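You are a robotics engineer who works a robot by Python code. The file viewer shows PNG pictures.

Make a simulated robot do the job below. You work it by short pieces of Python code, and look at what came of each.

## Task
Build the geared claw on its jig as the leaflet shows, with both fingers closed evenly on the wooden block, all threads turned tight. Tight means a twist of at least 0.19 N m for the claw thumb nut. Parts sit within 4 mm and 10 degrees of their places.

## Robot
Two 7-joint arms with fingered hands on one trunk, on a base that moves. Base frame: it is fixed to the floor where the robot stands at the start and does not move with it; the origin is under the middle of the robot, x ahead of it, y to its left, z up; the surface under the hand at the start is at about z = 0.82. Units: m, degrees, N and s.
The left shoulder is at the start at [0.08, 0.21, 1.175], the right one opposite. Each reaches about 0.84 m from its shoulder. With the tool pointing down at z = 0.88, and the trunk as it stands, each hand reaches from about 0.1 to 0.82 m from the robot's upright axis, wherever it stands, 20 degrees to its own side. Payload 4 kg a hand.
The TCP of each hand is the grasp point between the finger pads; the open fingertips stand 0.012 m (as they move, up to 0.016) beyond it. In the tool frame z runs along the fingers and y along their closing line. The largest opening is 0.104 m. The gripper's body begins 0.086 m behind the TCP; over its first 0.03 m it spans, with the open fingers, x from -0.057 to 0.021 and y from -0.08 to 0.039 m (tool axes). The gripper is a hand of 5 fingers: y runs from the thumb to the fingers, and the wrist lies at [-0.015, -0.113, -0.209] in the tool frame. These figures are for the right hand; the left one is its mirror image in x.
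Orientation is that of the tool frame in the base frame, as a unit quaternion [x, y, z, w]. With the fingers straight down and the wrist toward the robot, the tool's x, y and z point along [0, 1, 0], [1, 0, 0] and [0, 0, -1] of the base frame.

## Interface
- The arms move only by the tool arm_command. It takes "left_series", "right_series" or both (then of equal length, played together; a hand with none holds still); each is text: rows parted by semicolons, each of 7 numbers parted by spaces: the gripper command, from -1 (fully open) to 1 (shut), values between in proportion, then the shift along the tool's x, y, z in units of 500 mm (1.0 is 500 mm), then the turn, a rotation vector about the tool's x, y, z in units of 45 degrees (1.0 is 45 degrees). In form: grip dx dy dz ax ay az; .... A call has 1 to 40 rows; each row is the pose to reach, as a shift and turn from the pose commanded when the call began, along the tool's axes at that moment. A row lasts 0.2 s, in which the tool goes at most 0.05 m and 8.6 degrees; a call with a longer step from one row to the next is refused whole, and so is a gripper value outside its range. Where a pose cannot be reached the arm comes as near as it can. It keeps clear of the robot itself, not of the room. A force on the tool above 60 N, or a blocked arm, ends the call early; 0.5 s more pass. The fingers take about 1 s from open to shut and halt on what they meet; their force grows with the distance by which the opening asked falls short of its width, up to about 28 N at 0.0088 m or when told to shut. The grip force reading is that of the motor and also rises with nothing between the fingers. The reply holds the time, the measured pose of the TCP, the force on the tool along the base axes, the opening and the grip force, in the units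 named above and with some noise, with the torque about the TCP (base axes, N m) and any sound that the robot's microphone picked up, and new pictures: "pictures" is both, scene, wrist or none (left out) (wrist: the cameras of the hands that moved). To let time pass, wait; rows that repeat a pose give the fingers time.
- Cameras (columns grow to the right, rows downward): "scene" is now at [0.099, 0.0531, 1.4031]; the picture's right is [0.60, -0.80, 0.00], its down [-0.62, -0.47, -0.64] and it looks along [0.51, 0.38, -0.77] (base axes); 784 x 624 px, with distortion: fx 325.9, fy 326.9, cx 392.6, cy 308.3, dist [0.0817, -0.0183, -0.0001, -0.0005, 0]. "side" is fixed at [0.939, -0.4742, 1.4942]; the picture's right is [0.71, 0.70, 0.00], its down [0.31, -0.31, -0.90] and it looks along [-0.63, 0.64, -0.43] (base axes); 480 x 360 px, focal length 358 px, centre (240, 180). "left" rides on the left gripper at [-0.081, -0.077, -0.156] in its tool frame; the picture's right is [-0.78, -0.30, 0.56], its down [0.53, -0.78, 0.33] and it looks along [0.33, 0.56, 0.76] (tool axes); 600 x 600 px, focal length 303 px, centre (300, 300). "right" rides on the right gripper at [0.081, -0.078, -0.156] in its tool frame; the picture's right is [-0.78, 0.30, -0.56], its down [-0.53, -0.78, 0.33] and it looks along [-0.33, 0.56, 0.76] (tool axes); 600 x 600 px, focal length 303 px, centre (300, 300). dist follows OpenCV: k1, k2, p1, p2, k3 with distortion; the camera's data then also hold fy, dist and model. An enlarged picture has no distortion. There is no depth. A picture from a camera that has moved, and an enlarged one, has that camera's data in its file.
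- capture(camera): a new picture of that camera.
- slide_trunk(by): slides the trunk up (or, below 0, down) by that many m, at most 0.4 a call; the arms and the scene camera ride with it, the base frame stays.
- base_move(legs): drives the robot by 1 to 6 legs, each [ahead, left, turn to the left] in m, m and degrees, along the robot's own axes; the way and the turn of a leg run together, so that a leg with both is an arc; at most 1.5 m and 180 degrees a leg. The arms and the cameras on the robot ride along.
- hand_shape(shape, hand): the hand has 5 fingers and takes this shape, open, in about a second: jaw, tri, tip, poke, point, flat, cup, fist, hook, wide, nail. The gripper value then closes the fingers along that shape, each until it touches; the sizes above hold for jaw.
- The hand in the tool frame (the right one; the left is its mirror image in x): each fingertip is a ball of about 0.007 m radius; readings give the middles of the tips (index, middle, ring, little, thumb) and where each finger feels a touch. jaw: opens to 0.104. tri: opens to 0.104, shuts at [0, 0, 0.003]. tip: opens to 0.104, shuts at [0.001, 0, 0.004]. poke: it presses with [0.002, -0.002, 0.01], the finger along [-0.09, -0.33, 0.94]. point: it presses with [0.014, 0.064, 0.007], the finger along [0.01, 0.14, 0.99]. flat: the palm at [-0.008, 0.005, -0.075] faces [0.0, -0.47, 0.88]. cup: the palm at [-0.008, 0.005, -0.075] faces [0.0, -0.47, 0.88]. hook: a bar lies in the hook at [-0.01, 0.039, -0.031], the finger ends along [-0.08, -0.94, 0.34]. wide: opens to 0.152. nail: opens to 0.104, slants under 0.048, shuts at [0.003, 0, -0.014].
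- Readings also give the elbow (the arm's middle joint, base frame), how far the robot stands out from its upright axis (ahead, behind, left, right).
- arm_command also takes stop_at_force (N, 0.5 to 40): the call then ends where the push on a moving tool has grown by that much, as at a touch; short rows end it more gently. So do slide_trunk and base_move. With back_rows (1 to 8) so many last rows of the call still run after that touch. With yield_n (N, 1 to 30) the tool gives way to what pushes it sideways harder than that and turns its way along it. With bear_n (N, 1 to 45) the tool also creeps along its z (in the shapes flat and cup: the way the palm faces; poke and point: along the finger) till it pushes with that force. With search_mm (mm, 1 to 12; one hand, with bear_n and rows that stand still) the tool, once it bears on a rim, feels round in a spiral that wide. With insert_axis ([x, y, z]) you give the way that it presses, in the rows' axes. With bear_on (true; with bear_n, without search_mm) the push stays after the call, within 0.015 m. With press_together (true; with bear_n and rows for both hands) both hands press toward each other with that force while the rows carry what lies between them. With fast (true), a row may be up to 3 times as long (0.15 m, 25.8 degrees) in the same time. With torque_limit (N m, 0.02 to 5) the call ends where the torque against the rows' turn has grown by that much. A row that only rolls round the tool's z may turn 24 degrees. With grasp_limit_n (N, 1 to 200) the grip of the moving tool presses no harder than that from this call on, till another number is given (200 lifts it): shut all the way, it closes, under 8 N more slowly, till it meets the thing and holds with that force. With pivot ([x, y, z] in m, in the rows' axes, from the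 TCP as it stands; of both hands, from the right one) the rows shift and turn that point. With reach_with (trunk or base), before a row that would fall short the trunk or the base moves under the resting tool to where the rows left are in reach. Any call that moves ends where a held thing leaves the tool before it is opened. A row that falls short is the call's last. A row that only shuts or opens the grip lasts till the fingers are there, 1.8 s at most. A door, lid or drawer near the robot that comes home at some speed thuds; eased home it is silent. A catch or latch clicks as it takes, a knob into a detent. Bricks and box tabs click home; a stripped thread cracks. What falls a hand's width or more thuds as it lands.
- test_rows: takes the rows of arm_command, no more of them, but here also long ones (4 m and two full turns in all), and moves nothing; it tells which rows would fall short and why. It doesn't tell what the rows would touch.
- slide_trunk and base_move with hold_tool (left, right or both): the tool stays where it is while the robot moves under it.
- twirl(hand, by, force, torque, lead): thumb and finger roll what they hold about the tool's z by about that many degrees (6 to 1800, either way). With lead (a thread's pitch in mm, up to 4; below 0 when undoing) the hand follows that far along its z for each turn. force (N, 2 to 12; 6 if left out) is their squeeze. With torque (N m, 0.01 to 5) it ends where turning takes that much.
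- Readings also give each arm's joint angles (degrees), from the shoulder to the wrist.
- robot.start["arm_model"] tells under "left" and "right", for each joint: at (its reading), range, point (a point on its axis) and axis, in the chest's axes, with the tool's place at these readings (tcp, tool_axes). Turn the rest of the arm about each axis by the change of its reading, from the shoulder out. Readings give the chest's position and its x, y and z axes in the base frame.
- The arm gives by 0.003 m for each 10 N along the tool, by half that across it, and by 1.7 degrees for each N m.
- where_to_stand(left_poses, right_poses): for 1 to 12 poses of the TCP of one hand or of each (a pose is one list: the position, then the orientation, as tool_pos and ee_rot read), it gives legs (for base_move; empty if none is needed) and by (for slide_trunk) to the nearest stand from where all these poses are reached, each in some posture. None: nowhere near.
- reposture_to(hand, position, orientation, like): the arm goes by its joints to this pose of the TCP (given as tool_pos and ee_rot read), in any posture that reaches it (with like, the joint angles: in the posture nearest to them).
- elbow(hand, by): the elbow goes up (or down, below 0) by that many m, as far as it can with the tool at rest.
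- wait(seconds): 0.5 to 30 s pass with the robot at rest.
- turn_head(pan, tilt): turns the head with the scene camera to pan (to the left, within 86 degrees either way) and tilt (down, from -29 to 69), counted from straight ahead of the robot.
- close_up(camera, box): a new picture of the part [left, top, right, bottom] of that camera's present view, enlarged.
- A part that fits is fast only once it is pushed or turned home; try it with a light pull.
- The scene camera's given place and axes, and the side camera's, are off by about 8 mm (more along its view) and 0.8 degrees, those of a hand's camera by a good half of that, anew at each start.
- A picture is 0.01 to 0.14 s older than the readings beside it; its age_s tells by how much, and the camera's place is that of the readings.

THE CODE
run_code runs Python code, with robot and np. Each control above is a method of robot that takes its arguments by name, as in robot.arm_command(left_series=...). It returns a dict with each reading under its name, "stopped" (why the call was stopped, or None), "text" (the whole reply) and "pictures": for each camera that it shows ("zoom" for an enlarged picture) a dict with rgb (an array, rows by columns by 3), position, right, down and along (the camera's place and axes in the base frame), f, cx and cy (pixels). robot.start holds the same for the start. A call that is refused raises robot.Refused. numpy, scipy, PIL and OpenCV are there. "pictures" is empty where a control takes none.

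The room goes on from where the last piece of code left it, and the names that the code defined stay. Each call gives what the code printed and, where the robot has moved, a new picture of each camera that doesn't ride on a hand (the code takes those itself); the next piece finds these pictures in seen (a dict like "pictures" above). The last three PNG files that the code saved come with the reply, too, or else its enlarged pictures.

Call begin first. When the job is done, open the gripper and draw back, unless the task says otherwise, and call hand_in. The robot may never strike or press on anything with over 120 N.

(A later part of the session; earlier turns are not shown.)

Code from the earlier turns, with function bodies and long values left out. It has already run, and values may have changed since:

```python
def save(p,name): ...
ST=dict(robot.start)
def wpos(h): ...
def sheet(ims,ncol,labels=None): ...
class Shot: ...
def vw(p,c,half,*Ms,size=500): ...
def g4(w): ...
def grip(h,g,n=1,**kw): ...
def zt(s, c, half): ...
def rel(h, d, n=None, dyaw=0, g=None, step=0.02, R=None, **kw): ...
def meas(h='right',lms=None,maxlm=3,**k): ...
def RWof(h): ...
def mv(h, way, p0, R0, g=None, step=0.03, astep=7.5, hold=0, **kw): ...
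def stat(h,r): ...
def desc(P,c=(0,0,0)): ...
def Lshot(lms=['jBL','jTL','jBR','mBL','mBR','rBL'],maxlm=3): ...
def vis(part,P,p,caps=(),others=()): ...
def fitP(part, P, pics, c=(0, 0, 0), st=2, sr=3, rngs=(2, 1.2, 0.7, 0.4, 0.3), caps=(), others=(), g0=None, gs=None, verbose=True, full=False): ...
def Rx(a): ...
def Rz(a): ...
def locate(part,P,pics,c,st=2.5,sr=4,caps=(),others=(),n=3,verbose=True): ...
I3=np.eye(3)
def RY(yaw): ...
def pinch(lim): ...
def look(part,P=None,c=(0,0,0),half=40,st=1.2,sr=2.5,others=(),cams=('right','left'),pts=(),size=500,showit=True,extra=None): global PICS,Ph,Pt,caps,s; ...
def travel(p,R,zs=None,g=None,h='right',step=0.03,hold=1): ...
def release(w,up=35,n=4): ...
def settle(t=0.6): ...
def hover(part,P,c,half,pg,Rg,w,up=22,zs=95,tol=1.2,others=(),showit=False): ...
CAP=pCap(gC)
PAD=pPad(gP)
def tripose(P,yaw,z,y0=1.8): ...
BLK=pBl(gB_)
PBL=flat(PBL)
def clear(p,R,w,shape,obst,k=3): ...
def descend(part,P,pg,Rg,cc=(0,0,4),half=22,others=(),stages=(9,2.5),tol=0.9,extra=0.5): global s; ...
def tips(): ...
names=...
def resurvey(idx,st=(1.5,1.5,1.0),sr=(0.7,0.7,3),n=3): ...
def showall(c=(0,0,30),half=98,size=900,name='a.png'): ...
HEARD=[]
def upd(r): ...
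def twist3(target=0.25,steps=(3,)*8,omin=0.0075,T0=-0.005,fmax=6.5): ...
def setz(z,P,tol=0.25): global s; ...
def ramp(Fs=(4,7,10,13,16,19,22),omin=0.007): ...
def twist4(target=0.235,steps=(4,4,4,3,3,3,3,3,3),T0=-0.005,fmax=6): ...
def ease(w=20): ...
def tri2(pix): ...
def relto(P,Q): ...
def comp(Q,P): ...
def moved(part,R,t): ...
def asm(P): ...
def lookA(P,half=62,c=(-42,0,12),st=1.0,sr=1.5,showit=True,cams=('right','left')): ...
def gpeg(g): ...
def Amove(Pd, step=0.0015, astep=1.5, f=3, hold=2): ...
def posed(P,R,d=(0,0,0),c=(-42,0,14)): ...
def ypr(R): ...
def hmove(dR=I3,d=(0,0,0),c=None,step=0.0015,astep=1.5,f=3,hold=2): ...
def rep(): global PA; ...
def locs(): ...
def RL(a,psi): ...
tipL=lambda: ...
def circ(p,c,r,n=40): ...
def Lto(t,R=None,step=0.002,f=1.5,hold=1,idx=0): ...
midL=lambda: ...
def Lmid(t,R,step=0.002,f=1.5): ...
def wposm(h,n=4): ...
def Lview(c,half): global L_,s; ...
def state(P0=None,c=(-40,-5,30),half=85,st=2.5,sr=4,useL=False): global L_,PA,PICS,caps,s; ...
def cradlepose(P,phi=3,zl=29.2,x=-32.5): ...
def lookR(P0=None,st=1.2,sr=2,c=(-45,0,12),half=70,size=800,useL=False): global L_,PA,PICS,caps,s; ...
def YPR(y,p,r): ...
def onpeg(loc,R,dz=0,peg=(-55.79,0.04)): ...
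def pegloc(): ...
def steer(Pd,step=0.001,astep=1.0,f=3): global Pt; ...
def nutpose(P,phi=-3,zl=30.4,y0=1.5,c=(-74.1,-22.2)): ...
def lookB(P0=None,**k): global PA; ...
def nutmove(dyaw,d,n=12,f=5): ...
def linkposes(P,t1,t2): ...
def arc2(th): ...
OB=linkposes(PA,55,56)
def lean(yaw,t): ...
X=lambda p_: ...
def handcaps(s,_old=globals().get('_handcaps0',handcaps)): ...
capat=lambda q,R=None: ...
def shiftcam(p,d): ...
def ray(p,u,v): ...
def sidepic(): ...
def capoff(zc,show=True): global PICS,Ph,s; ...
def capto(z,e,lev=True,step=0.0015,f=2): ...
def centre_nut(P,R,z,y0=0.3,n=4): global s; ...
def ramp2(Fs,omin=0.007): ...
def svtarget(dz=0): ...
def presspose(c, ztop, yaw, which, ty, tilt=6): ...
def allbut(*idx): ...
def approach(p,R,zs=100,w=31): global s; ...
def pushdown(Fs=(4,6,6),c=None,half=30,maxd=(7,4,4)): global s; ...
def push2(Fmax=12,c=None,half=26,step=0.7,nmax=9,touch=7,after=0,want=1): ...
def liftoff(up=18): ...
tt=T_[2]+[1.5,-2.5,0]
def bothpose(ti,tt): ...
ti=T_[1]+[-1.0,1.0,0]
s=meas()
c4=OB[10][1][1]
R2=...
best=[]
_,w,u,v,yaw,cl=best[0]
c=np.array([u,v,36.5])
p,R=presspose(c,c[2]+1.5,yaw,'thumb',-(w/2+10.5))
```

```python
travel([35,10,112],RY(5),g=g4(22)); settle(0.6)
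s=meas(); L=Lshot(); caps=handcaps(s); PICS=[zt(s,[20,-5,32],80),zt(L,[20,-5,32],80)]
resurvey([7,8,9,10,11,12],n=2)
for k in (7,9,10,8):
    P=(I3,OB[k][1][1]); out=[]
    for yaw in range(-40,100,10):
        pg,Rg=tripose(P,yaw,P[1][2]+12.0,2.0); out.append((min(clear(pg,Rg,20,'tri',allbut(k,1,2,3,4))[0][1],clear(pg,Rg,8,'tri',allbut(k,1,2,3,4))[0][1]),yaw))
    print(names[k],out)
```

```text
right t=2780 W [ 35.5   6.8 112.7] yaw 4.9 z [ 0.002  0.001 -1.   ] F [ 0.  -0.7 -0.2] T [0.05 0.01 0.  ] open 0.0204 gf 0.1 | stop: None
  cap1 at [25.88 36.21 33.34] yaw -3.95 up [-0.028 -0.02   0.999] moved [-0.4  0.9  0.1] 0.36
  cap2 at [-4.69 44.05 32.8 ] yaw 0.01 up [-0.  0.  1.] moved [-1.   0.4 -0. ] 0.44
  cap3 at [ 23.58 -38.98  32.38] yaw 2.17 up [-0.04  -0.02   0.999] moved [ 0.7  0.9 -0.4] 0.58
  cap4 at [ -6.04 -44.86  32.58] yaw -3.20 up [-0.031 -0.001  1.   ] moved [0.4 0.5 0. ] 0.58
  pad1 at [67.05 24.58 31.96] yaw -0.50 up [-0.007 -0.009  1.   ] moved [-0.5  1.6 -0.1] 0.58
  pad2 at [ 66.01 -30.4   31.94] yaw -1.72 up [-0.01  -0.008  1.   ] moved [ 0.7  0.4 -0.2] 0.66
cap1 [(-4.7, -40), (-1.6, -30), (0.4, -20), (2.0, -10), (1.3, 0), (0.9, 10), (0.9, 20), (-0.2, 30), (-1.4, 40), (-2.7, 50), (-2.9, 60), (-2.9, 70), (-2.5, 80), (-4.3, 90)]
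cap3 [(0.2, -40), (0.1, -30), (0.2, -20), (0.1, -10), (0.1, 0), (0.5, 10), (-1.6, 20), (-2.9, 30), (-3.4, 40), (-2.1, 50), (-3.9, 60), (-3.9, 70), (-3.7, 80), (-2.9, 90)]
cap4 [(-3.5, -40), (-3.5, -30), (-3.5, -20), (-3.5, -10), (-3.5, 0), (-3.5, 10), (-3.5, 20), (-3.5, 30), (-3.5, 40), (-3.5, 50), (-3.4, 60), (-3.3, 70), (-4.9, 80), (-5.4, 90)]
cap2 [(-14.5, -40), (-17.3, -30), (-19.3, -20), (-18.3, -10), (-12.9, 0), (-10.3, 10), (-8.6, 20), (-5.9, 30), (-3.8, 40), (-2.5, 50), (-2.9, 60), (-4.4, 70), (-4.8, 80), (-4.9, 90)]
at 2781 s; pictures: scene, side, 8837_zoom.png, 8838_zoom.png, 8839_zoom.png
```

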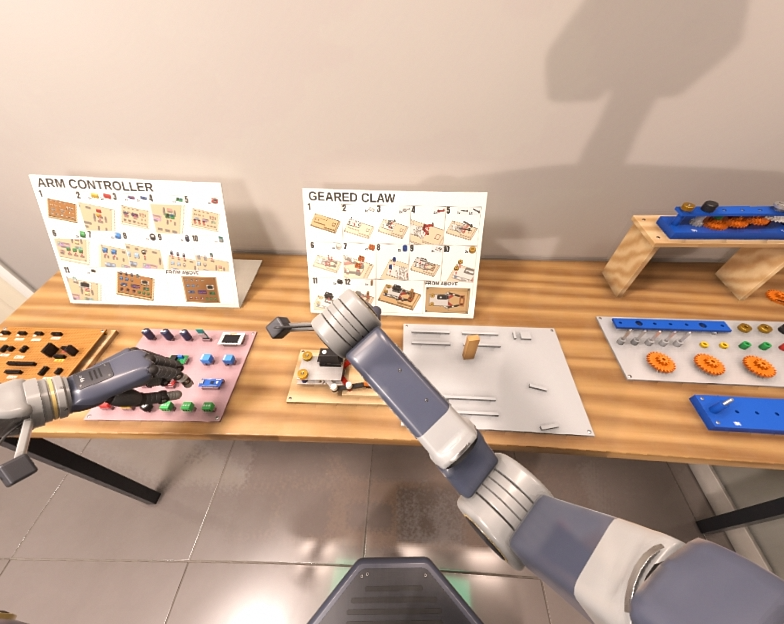

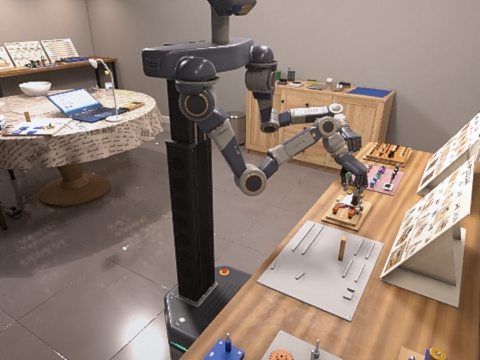

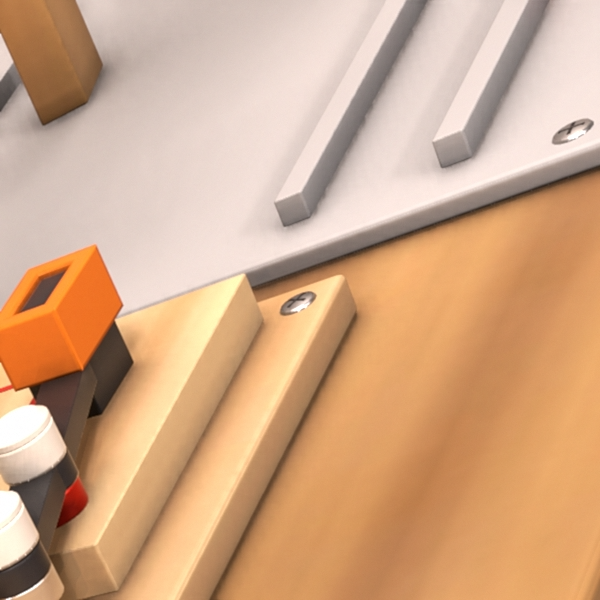

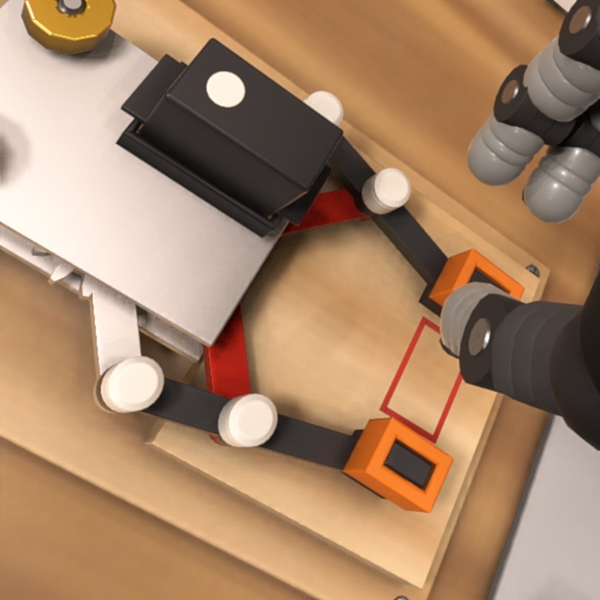

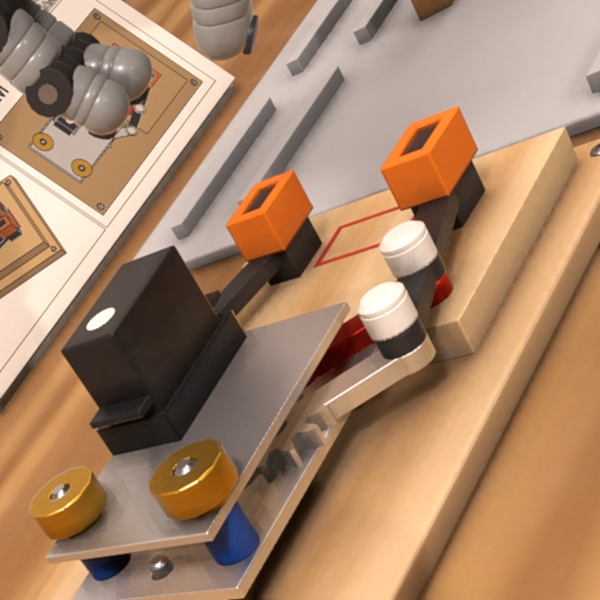

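```python
def padz(k,L):
    pa,P=OB[k]; p_=zt(L,P[1]+[0,0,7],24)
    Q=fitP(pa,P,[p_],(0,0,7),(0.15,0.15,2.5),(2,2,0.5),(3,2,1.2,0.8,0.5,0.35),handcaps(s),[o for j,o in enumerate(OB) if j!=k],verbose=False,full=True); return round(float(Q[0][1][2]),2),round(Q[2],2),p_
def pulltest(k,yaw,kp,up=2.5):
    global s
    P=(I3,OB[k][1][1]); pg,Rg=tripose(P,yaw,P[1][2]+12.3,2.0); ot=[o for j,o in enumerate(OB) if j!=k]
    s=hover(CAP,P,(0,0,4),22,pg,Rg,20,up=22,zs=100,tol=1.2,others=ot)
    descend(CAP,P,pg,Rg,cc=(0,0,4),half=22,others=ot,stages=(11,3),extra=0)
    pinch(4); r=settle(1.0); stat('right',r); s=meas(); L0=Lshot(); z0=padz(kp,L0); cc=P[1]+[0,0,3]; im=[vw(zt(s,cc,22),cc,20,size=450),vw(zt(L0,[30,P[1][1]*0.8,34],62),[30,P[1][1]*0.8,34],58,size=450)]; zt0=s.p[2]
    r=rel('right',[0,0,up],n=3,hold=2); r=settle(1.0); stat('right',r); s=meas(); L1=Lshot(); z1=padz(kp,L1); im+=[vw(zt(s,cc,22),cc,20,size=450),vw(zt(L1,[30,P[1][1]*0.8,34],62),[30,P[1][1]*0.8,34],58,size=450)]
    print('  pad z',z0[:2],z1[:2],'hand rose',round(s.p[2]-zt0,2))
    r=rel('right',[0,0,-up],n=3,hold=2); r=settle(0.5); stat('right',r)
    release(20,up=30); settle(0.5); save(sheet(im,2),'a.png'); print(HEARD[-2:])
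pulltest(7,-10,11)
```

```text
right t=2784 W [24.4 35.9 66.6] yaw -10.2 z [-0.004  0.002 -1.   ] F [ 0.  -1.2 -0.7] T [0.   0.01 0.03] open 0.0189 gf 0.2 | stop: None
  measP ['jTL', 'jBR'] part seen off by [-0.36  0.06 -0.16] score 0.66
  hover err [ 0.02 -0.8   0.59] [-0.07 -0.15  0.16]
  measP ['jTL', 'jBR'] part seen off by [-0.32  0.02 -0.16] score 0.68
   at [ 0.02  0.73 12.01]
  measP ['jTL', 'jBR'] part seen off by [-0.38  0.03 -0.19] score 0.78
   at [ 0.15 -0.2   2.96]
  F [0.  0.2 0.2] T [ 0.01 -0.02  0.01] open 0.0189 gf 0.0 touch [] z [24.  35.1 44.1] 
  measP ['jTL', 'jBR'] part seen off by [-0.36  0.   -0.19] score 0.78
   at [ 0.41 -0.05 -0.82]
  F [ 0.5  0.4 -0.4] T [-0.01 -0.02  0.01] open 0.0048 gf 4.1 touch [(0, [4.8, 5.1, 4.2]), (1, [-4.2, 6.9, 3.7]), (4, [0.2, -3.5, 3.3])] z [24.2 35.1 43.9] 
  F [ 0.7  0.6 -0.1] T [-0.03 -0.02  0.02] open 0.005 gf 3.7 touch [(0, [5.1, 5.7, 4.4]), (1, [-4.1, 6.5, 4.0]), (4, [-0.8, -3.9, 3.1])] z [24.1 35.3 43.9] 
  F [ 0.1 -0.1 -1.2] T [-0.03  0.01 -0.01] open 0.0045 gf 2.8 touch [(0, [4.9, 5.1, 4.0]), (1, [-3.7, 6.5, 3.4]), (4, [1.7, -4.9, 3.3])] z [26.3 34.  46.3] 
  pad z (32.09, np.float64(0.47)) (34.31, np.float64(0.51)) hand rose 2.1
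  F [ 1.6  1.4 -0.2] T [ 0.02 -0.01  0.02] open 0.0042 gf 3.1 touch [(0, [5.3, 4.6, 4.0]), (1, [-4.2, 7.4, 4.0]), (4, [0.6, -4.0, 3.5])] z [24.2 34.7 44.4] 
  F [ 0.3  0.4 -0. ] T [ 0.02 -0.   -0.01] open 0.0189 gf 0.0 touch [] z [25.5 34.4 45.2] 
[(2731.0, 'snap'), (2752.5, 'snap')]
at 2800 s; pictures: scene, side, a.png
```

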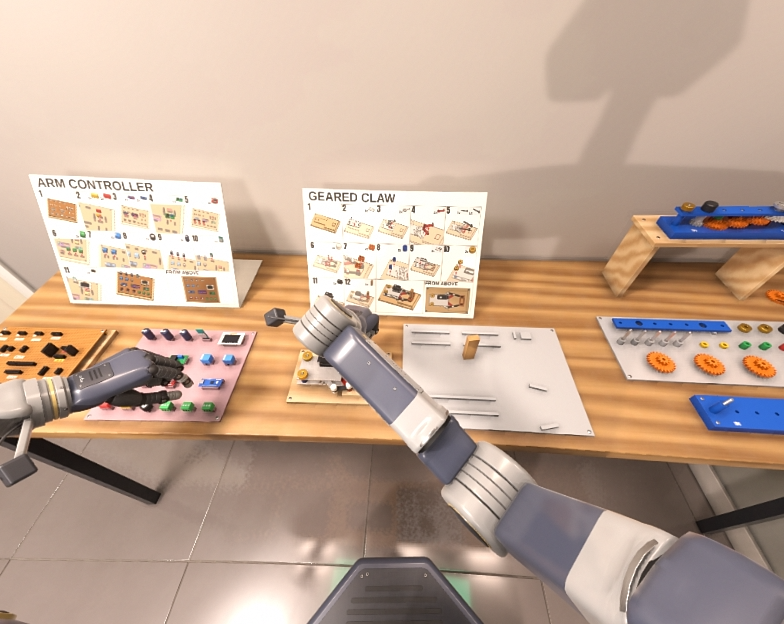

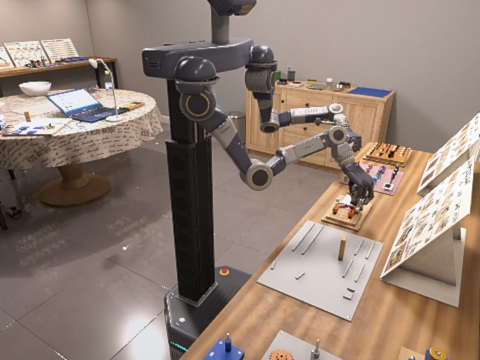

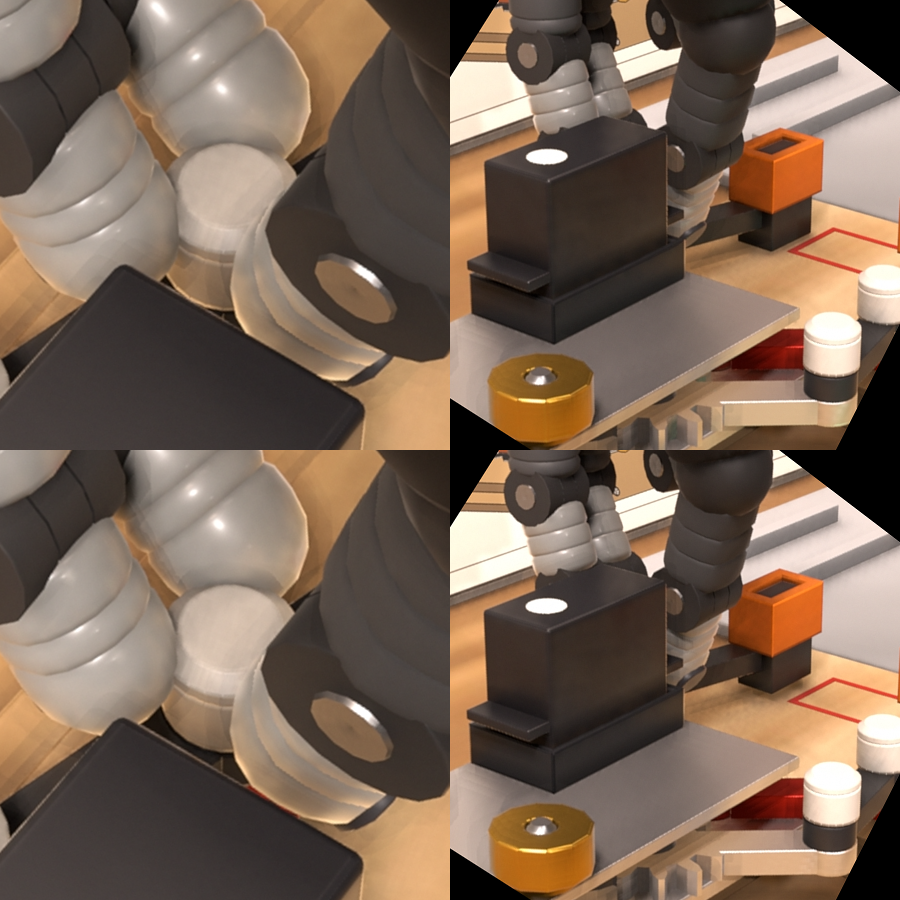

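```python
def pulltest2(k,yaw,up=2.2):
    global s
    P=(I3,OB[k][1][1]); pg,Rg=tripose(P,yaw,P[1][2]+12.6,2.0); ot=[o for j,o in enumerate(OB) if j!=k]
    s=hover(CAP,P,(0,0,4),22,pg,Rg,20,up=22,zs=102,tol=1.2,others=ot)
    descend(CAP,P,pg,Rg,cc=(0,0,4),half=22,others=ot,stages=(11,3),extra=0)
    pinch(4); r=settle(1.0); stat('right',r); L0=Lshot(); cc=P[1]+[8,0,-2]; im=[vw(zt(L0,cc,36),cc,34,size=500)]
    r=rel('right',[0,0,up],n=3,hold=2); r=settle(1.0); stat('right',r); L1=Lshot(); im+=[vw(zt(L1,cc,36),cc,34,size=500)]
    r=rel('right',[0,0,-up],n=3,hold=2); r=settle(0.5); stat('right',r)
    release(20,up=30); settle(0.5); print(HEARD[-2:]); return im
im=pulltest2(9,8); im+=pulltest2(10,10); save(sheet(im,2),'a.png')
```

```text
right t=2804 W [ 22.1 -42.   67.3] yaw 8.0 z [ 0.001  0.001 -1.   ] F [ 0.1  0.4 -0.9] T [-0.   -0.01 -0.02] open 0.0189 gf 0.1 | stop: None
  measP ['jBL', 'mBL', 'jTL'] part seen off by [-0.04 -0.31 -0.16] score 0.61
  hover err [0.97 0.48 0.41] [-0.1  -0.02 -0.02]
  measP ['jBL', 'mBL', 'jTL'] part seen off by [-0.12 -0.3  -0.19] score 0.66
   at [ 0.68 -0.52 11.23]
  measP ['jBL', 'mBL', 'jTL'] part seen off by [-0.08 -0.28 -0.17] score 0.71
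   at [-0.84  0.07  2.34]
  F [0.  0.4 0.1] T [0.02 0.03 0.  ] open 0.0189 gf 0.2 touch [] z [ 23.6 -41.5  44.3] 
  measP ['jBL', 'mBL', 'jTL'] part seen off by [-0.09 -0.27 -0.17] score 0.71
   at [-0.05 -0.19 -0.05]
  F [-0.5  0.8  0.4] T [ 0.01 -0.01  0.02] open 0.0023 gf 3.9 touch [(0, [4.7, 5.0, 3.9]), (1, [-4.4, 4.1, 4.3]), (4, [-0.5, -4.8, 4.4])] z [ 23.6 -41.2  44.5] 
  F [-0.5  0.9  0.3] T [-0.01  0.01  0.01] open 0.0023 gf 4.2 touch [(0, [5.3, 4.9, 3.3]), (1, [-4.4, 4.3, 5.2]), (4, [0.3, -5.4, 3.9])] z [ 23.6 -41.2  44.4] 
  F [-0.6  0.7 -1.6] T [0.01 0.01 0.01] open 0.0021 gf 4.3 touch [(0, [5.0, 4.8, 5.4]), (1, [-4.4, 4.0, 5.1]), (4, [-0.6, -4.7, 4.2])] z [ 23.5 -39.7  46.6] 
  F [-0.  -0.2 -0.2] T [ 0.01 -0.01  0.02] open 0.002 gf 3.7 touch [(0, [5.2, 5.2, 3.7]), (1, [-3.6, 3.4, 5.8]), (4, [0.7, -4.6, 3.8])] z [ 24.  -41.3  46.6] 
  F [-0.2 -0.1 -0.1] T [ 0.01 -0.01  0.01] open 0.0196 gf 0.0 touch [] z [ 24.  -41.2  46.7] 
[(2731.0, 'snap'), (2752.5, 'snap')]
right t=2823 W [ -4.8 -45.2  67.1] yaw 9.9 z [-0.003 -0.003 -1.   ] F [-0.4  0.1 -0.3] T [ 0.02 -0.01  0.  ] open 0.0196 gf 0.2 | stop: None
  measP ['jBL', 'jTL', 'mBL'] part seen off by [ 0.02 -0.07 -0.03] score 0.19
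  hover err [-0.   -0.73 -0.46] [ 0.09 -0.17  0.13]
  measP ['jBL', 'jBR', 'jTL'] part seen off by [-0.03 -0.18 -0.11] score 0.23
   at [ 0.37  0.16 10.67]
Traceback (most recent call last):
  File "code428", line 10, in <module>
    im=pulltest2(9,8); im+=pulltest2(10,10); save(sheet(im,2),'a.png')
                           ~~~~~~~~~^^^^^^^
  File "code428", line 5, in pulltest2
    descend(CAP,P,pg,Rg,cc=(0,0,4),half=22,others=ot,stages=(11,3),extra=0)
    ~~~~~~~^^^^^^^^^^^^^^^^^^^^^^^^^^^^^^^^^^^^^^^^^^^^^^^^^^^^^^^^^^^^^^^^
  File "code170", line 8, in descend
    s=measP(part,P,cc,half,others=others); print('   at',(s.p-pg).round(2)); assert not r['stopped'] and s.score>0.35
                                                                                    ^^^^^^^^^^^^^^^^^^^^^^^^^^^^^^^^^
AssertionError
at 2825 s; pictures: scene, side, 8966_zoom.png, 8967_zoom.png, 8968_zoom.png
```

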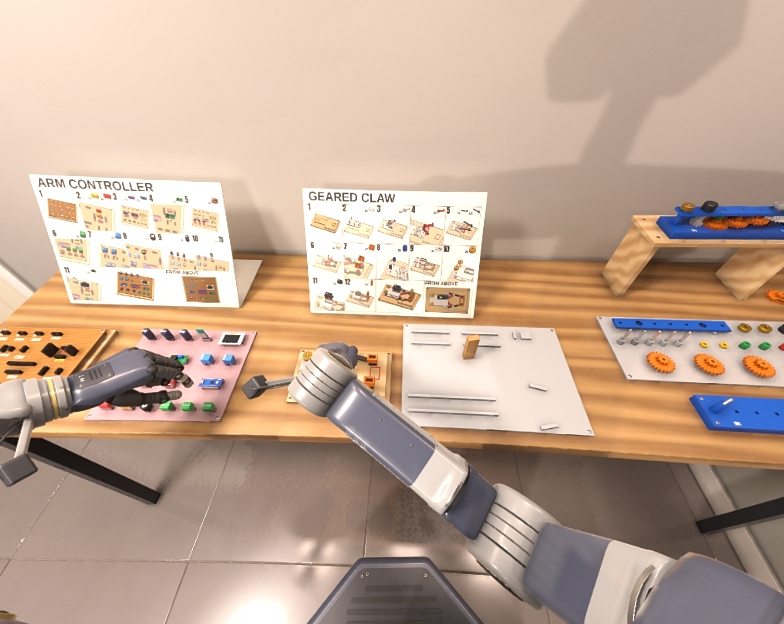

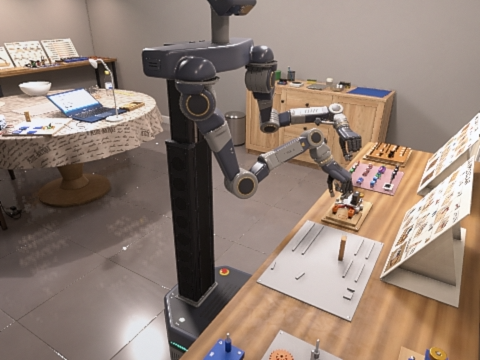

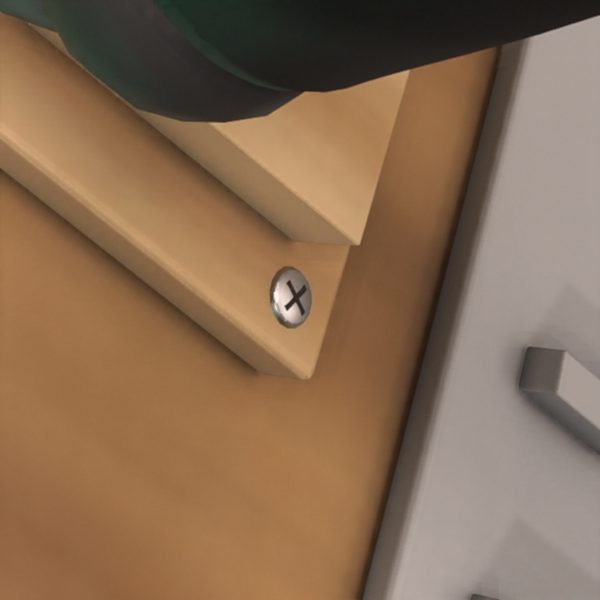

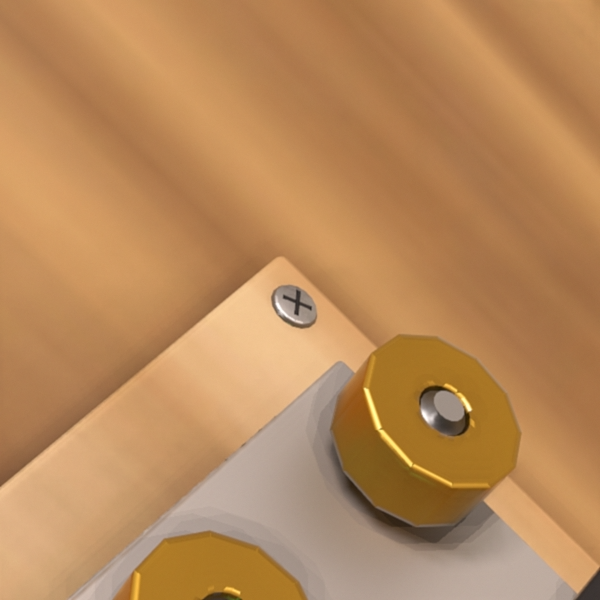

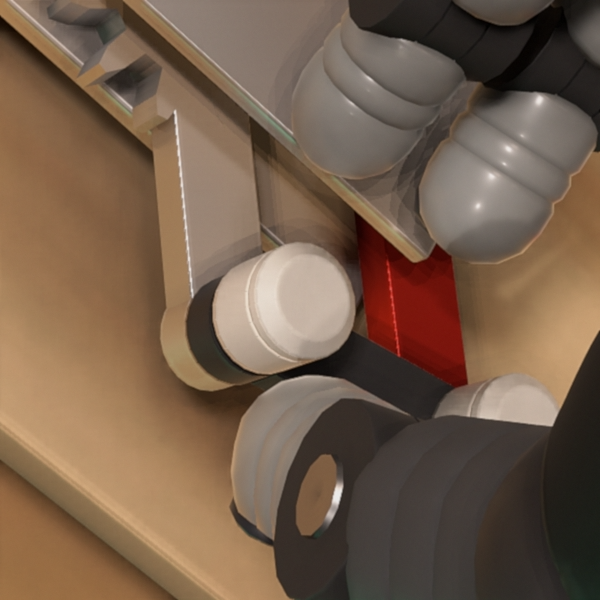

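```python
save(sheet(im,2),'c.png')
r=rel('right',[0,0,50],step=0.008,hold=1); travel([12,0,112],RY(0),g=g4(69)); r=grip('right',g4(69),3); settle(0.6)
s=meas(); L=Lshot(); caps=handcaps(s); PICS=[zt(s,[10,0,36],80),zt(L,[10,0,36],80)]
resurvey([8,10,9,7,11,12,18],n=3); showall(c=(10,0,36),half=78,size=700)
c2=OB[8][1][1]; c4=OB[10][1][1]; print(np.linalg.norm((c2-c4)[:2]),ST['right_opening'])
```

```text
right t=2828 W [ 13.2  -1.  113.3] yaw -0.3 z [ 0.003  0.002 -1.   ] F [0.7 0.7 0.2] T [0.01 0.01 0.01] open 0.0665 gf 0.1 | stop: None
  cap2 at [-4.55 43.09 32.55] yaw -0.01 up [-0.001  0.001  1.   ] moved [ 0.1 -1.  -0.2] 0.57
  cap4 at [ -6.91 -46.54  32.43] yaw -3.20 up [-0.029 -0.003  1.   ] moved [-0.9 -1.7 -0.2] 0.57
  cap3 at [ 23.01 -40.92  32.28] yaw 2.05 up [-0.04  -0.018  0.999] moved [-0.6 -1.9 -0.1] 0.60
  cap1 at [23.24 33.53 36.66] yaw -6.08 up [-0.003  0.022  1.   ] moved [-2.6 -2.7  3.3] 0.29
  pad1 at [66.79 24.4  31.9 ] yaw -0.09 up [-0.004 -0.008  1.   ] moved [-0.3 -0.2 -0.1] 0.61
  pad2 at [ 69.22 -28.78  30.09] yaw -1.82 up [-0.013 -0.022  1.   ] moved [ 3.2  1.6 -1.8] 0.62
 servo at [-31.64  14.    37.11] yaw -0.64 up [0.004 0.004 1.   ] moved [ 0.1 -0.3  0. ] 0.56
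89.66676068645339 0.0673
at 2829 s; pictures: scene, side, c.png, a.png
```

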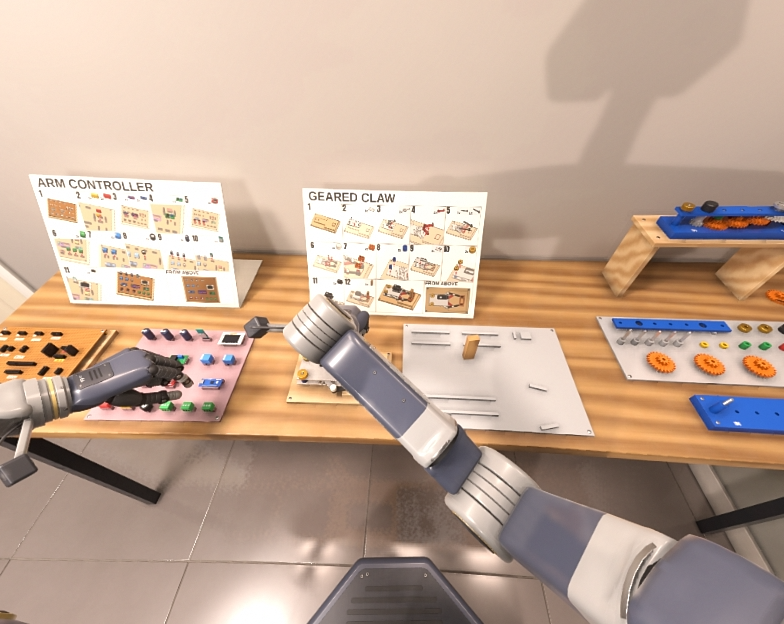

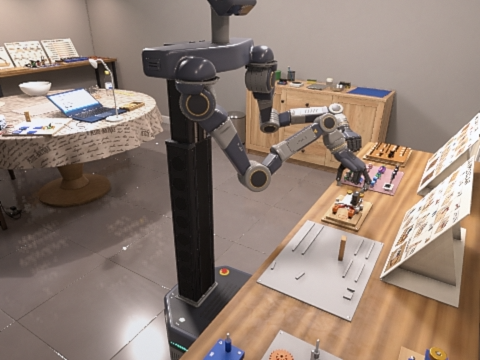

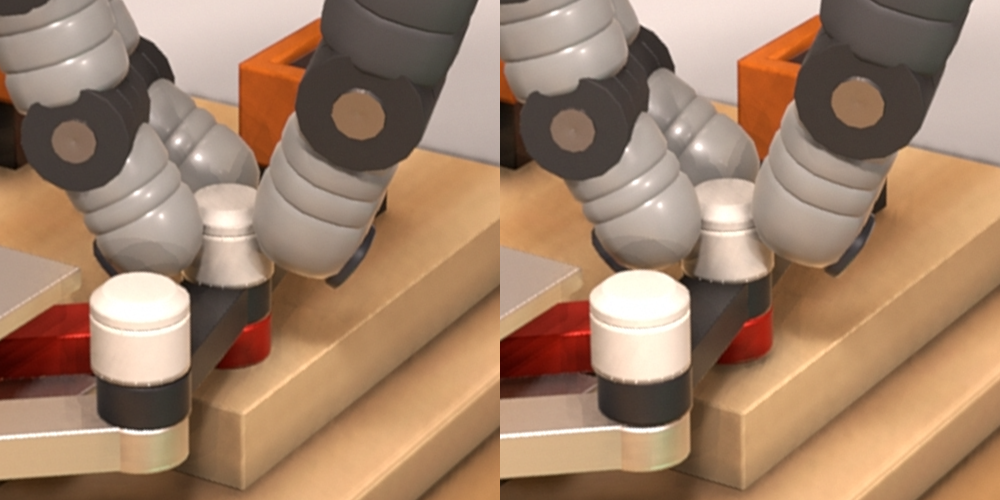

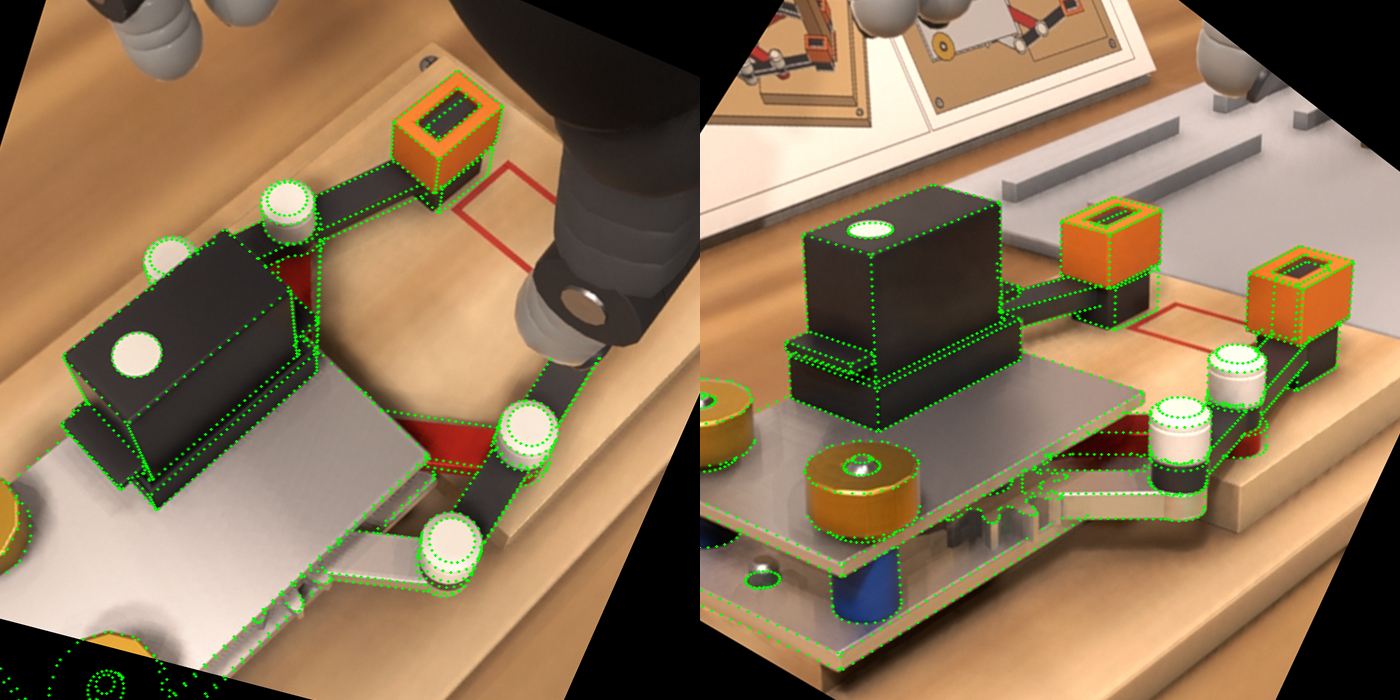

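```python
OB[7]=(CAP,(I3,np.array([25.6,35.8,32.8]))); OB[12]=(PAD,(Rz(-1.8),np.array([65.2,-31.5,31.9])))
r=grip('right',g4(80),3); r=grip('right',g4(70),4); T_=[]
for i in range(4): r=settle(0.5); T_.append(tips())
T_=np.mean(T_,0); print(T_.round(1),ST['right_opening'])
ti=T_[1]+[-1.0,1.0,0]; tt=T_[2]+[2.0,-2.5,0]; print(np.linalg.norm((ti-tt)[:2]))
p,R,yaw=bothpose(ti,tt); R2=R@Rx(0.35)
if (R2@np.array([0,1,0]))[2]<0: R2=R@Rx(-0.35)
approach(p+[0,0,1.0],R2,zs=100,w=70); print(s.Rt[:,1].round(3))
r=push2(18,c4+[0,0,8],half=40,after=30,want=2,touch=6.5,step=1.0,nmax=12); liftoff(up=55)
```

```text
[[  9.5  42.3   4.2]
 [ -8.9  41.4   4.1]
 [  0.5 -43.    3.3]] 0.0698
88.77032161708101
right t=2836 W [-7.8 -1.9 69. ] yaw 6.6 z [-0.001  0.004 -1.   ] F [0.2 0.1 0.4] T [-0.01  0.03 -0.04] open 0.0698 gf 0.1 | stop: None
   at [-0.76 -0.45  6.58] ['jBL', 'jTL', 'jBR'] 
   at [-0.86  0.55  3.87] ['jBL', 'jTL', 'jBR'] 
[-0.115  0.993  0.006]
  F [-0.8  0.7  0.9] T [-0.01  0.02  0.  ] open 0.0698 gf 0.0 touch [] z [-10.2   0.3  54.1] stopped in row 11 (right hand): the force on the tool changed by as much as was asked; the commanded pose now lies on the row's line, as far along as the tool got
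   push 0 [ 0.1 -0.5  1.7] [0.11 0.   0.03] [-9.8  0.2 55.7] [1]
   push 1 [ 0.  -0.4  3.5] [-0.06  0.01 -0.04] [-9.5  0.4 55.4] [1, 4]
   push 2 [-0.4  0.   5.4] [ 0.01 -0.02  0.01] [-8.9  1.3 54.4] [1, 4]
   push 3 [ 0.3 -0.2  7. ] [-0.03 -0.03  0.01] [-8.9  1.9 54.5] [1, 4]
   push 4 [ 1.3 -0.2  9.1] [-0.16 -0.06  0.  ] [-10.    1.1  54.1] [1, 4]
   push 5 [ 1.8 -0.6 10.9] [-0.18 -0.1   0.02] [-10.6   0.7  54.3] [1, 4]
   push 6 [ 2.1 -1.2 12. ] [-0.04 -0.08  0.05] [-10.2   0.9  54.1] [1, 4]
   push 7 [ 1.8 -0.5 13.9] [-0.22 -0.07  0.04] [-9.9  0.7 54.1] [1, 4]
   push 8 [ 3.  -1.4 15.9] [-0.25 -0.08  0.07] [-11.6   1.2  54.5] [1, 4]
   push 9 [ 2.8 -2.4 17.7] [-0.17 -0.1   0.02] [-11.5   0.6  54.6] [1, 4]
   push 10 [ 3.  -1.6 18.5] [-0.16 -0.11  0.02] [-11.4   0.6  54.7] [1, 4]
  F [ 3.  -1.2 18.6] T [-0.24 -0.14  0.03] open 0.0704 gf 0.1 touch [(1, [-10.0, 42.5, 11.9]), (4, [3.6, -47.8, 11.0])] z [-11.4   1.   54.6] 
[(2700.2, 'snap'), (2731.0, 'snap'), (2752.5, 'snap')]
at 2860 s; pictures: scene, side, b.png
```

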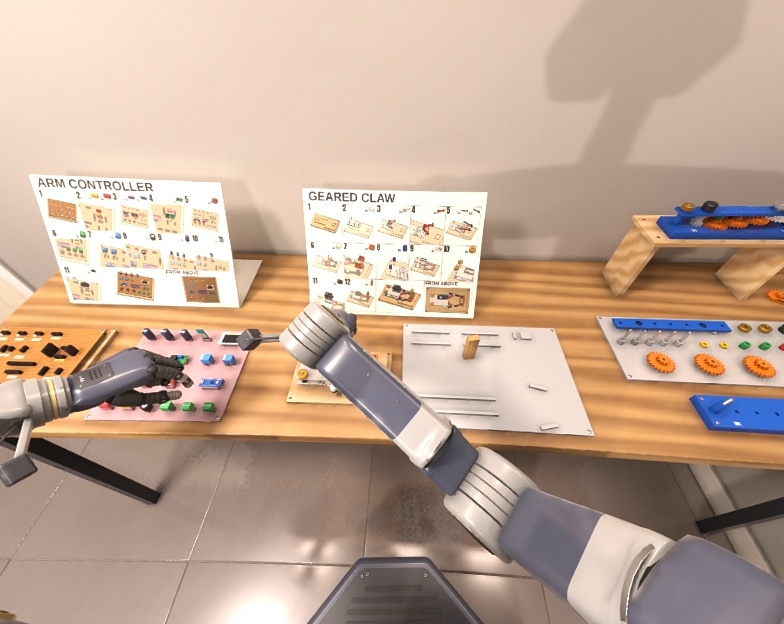

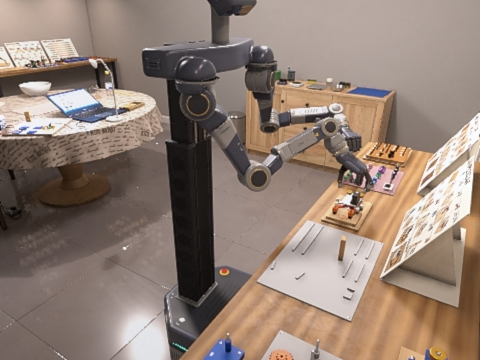

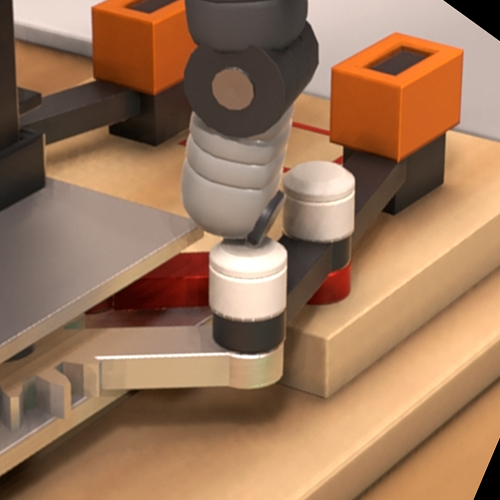

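```python
yb=np.degrees(np.arctan2(PBL[0][1,0],PBL[0][0,0])); print(yb)
pg,Rg=tripose(PBL,yb,PBL[1][2]+61,-0.8)
print(pg,clear(pg,Rg,26,'tri',{'blk':(BLK,PBL)}),clear(pg,Rg,13,'tri',{'blk':(BLK,PBL)}))
r=mv('right',[([60,10,125],RY(5)),(pg+[0,0,55],Rg)],wpos('right'),RWof('right'),g=g4(28),step=0.025,hold=1); stat('right',r); settle(0.6)
s=meas(); caps=handcaps(s); c=PBL[1]+[0,0,40]; S=Shot('scene',maxlm=3,verbose=False,near=c); PICS=[zt(s,c,50),zt(S,c,55)]
print([o[0] for o in s.ob],s.p.round(1))
Q=locate(BLK,PBL,PICS[:1],(0,0,40),(1.5,1.5,0.3),(0.3,0.3,2),caps,[]); print(desc(Q))
save(sheet([vw(p_,c,48,vis(BLK,Q,p_,caps),size=600) for p_ in PICS],2),'a.png')
```

```text
7.592442196783254
[284.2297  61.2573  64.741 ] [('blk', 5.1)] [('blk', -1.4)]
  F [ 0.1  0.1 -1. ] T [-0.   -0.02 -0.01] open 0.029 gf 0.0 touch [] z [284.8  59.8 120.1] 
['jTR', 'mTL'] [284.5  59.1 120.8]
  locate [0.81 0.8  0.79] moved [-0.83  0.03 -0.01] [ 0.09 -0.11  2.95]
at [283.59  60.55   3.73] yaw 10.54 up [-0.002 -0.002  1.   ]
at 2864 s; pictures: scene, side, a.png
```

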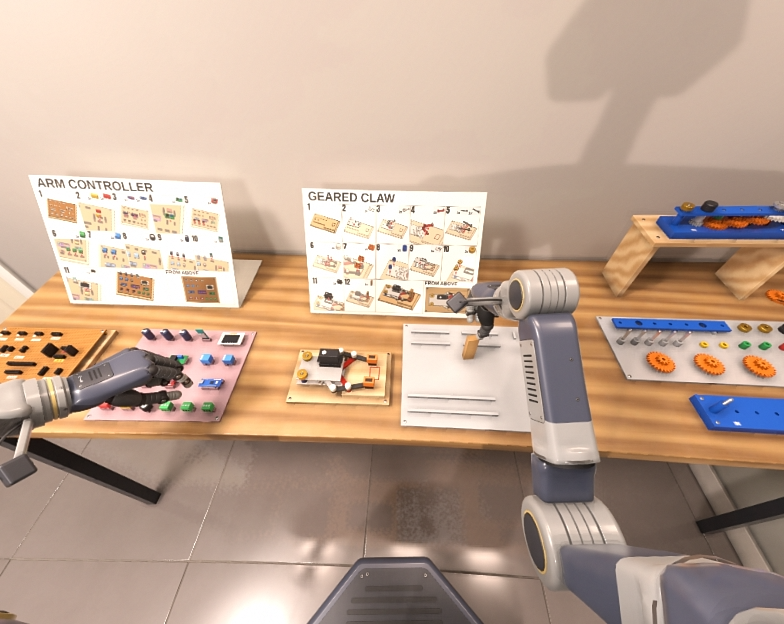

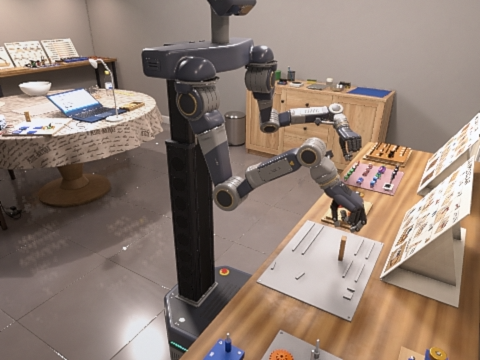

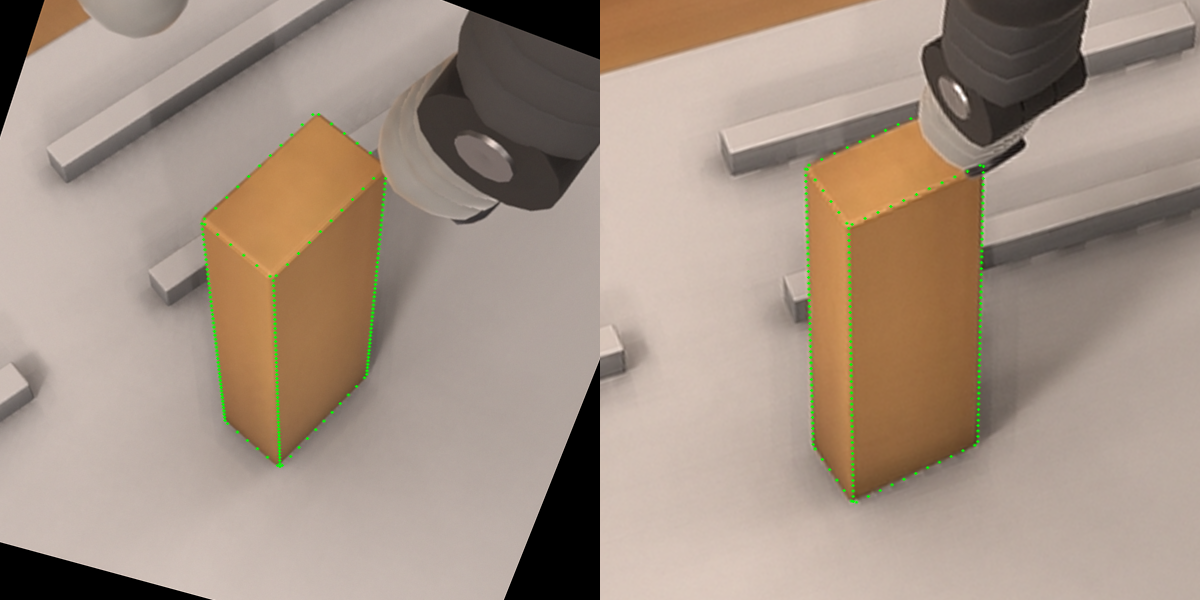

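```python
PBL=(Rz(10),np.array([283.7,60.55,3.7]))
pg,Rg=tripose(PBL,10,PBL[1][2]+61,-1.2)
s=hover(BLK,PBL,(0,0,45),48,pg,Rg,28,up=32,zs=None)
descend(BLK,PBL,pg,Rg,cc=(0,0,45),half=48,stages=(14,3),extra=0)
ok=np.linalg.norm((s.p-pg)[:2])<1.0; print(ok)
if ok:
    r=grip('right',g4(18),3,grasp_limit_n=4); stat('right',r)
    pinch(4); r=grip('right',1,2,grasp_limit_n=6); r=settle(0.5); stat('right',r); print(tips())
    look(BLK,PBL,(0,0,45),48,st=1.2,sr=2.5,cams=('right',),size=600)
```

```text
right t=2865 W [283.9  62.4  98.2] yaw 10.2 z [ 0.009  0.003 -1.   ] F [ 0.3 -0.7  0.5] T [ 0.    0.01 -0.01] open 0.029 gf 0.0 | stop: None
  measP ['jTR', 'mTL'] part seen off by [0.   0.22 0.  ] score 0.70
  hover err [-0.96 -0.27 -1.33] [-0.06  0.36 -0.24]
  measP ['jTR', 'mTL'] part seen off by [-0.09  0.05 -0.13] score 0.68
   at [-1.14  0.2  13.48]
  measP ['jTR', 'mTL'] part seen off by [-0.09  0.14 -0.06] score 0.69
   at [ 0.33  0.11 13.76]
  measP ['jTR', 'mTL'] part seen off by [-0.13  0.03 -0.15] score 0.68
   at [-0.   -0.43  2.72]
  F [-0.4  0.1  0.2] T [ 0.03  0.03 -0.01] open 0.029 gf 0.1 touch [] z [284.6  61.9  65.4] 
  measP ['jTR', 'mTL'] part seen off by [-0.06  0.07 -0.12] score 0.68
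   at [ 0.21 -0.33  1.2 ]
True
  F [ 0.1  0.1 -0.2] T [-0.01  0.06  0.  ] open 0.0195 gf 0.1 touch [] z [284.6  61.9  65.4] 
  F [ 0.1 -0.4  0.1] T [ 0.01 -0.04  0.01] open 0.0089 gf 3.6 touch [(0, [9.8, 5.2, 4.2]), (1, [-7.7, 6.6, 4.4]), (4, [-0.3, -7.7, 3.5])] z [284.6  61.8  65.5] 
  F [ 0.2 -0.  -0.2] T [ 0.04  0.04 -0.02] open 0.0085 gf 6.2 touch [(0, [8.8, 6.0, 4.3]), (1, [-8.9, 6.1, 3.9]), (4, [-0.7, -8.5, 3.1])] z [284.6  62.   65.5] 
[[9.1, 10.9, 3.9], [-9.0, 11.0, 3.5], [0.4, -14.3, 2.7]]
  locate [0.79 0.79 0.79] moved [ 0.08 -0.98  0.09] [-0.22 -0.71  2.27]
  ['jTR', 'mTL'] in tool [ 0.2  -1.91 17.1 ] [ 0.012  0.005 -1.   ] | W at [284.34  59.41   3.8 ] yaw 12.27 up [-0.013  0.004  1.   ]
at 2877 s; pictures: scene, side, a.png
```

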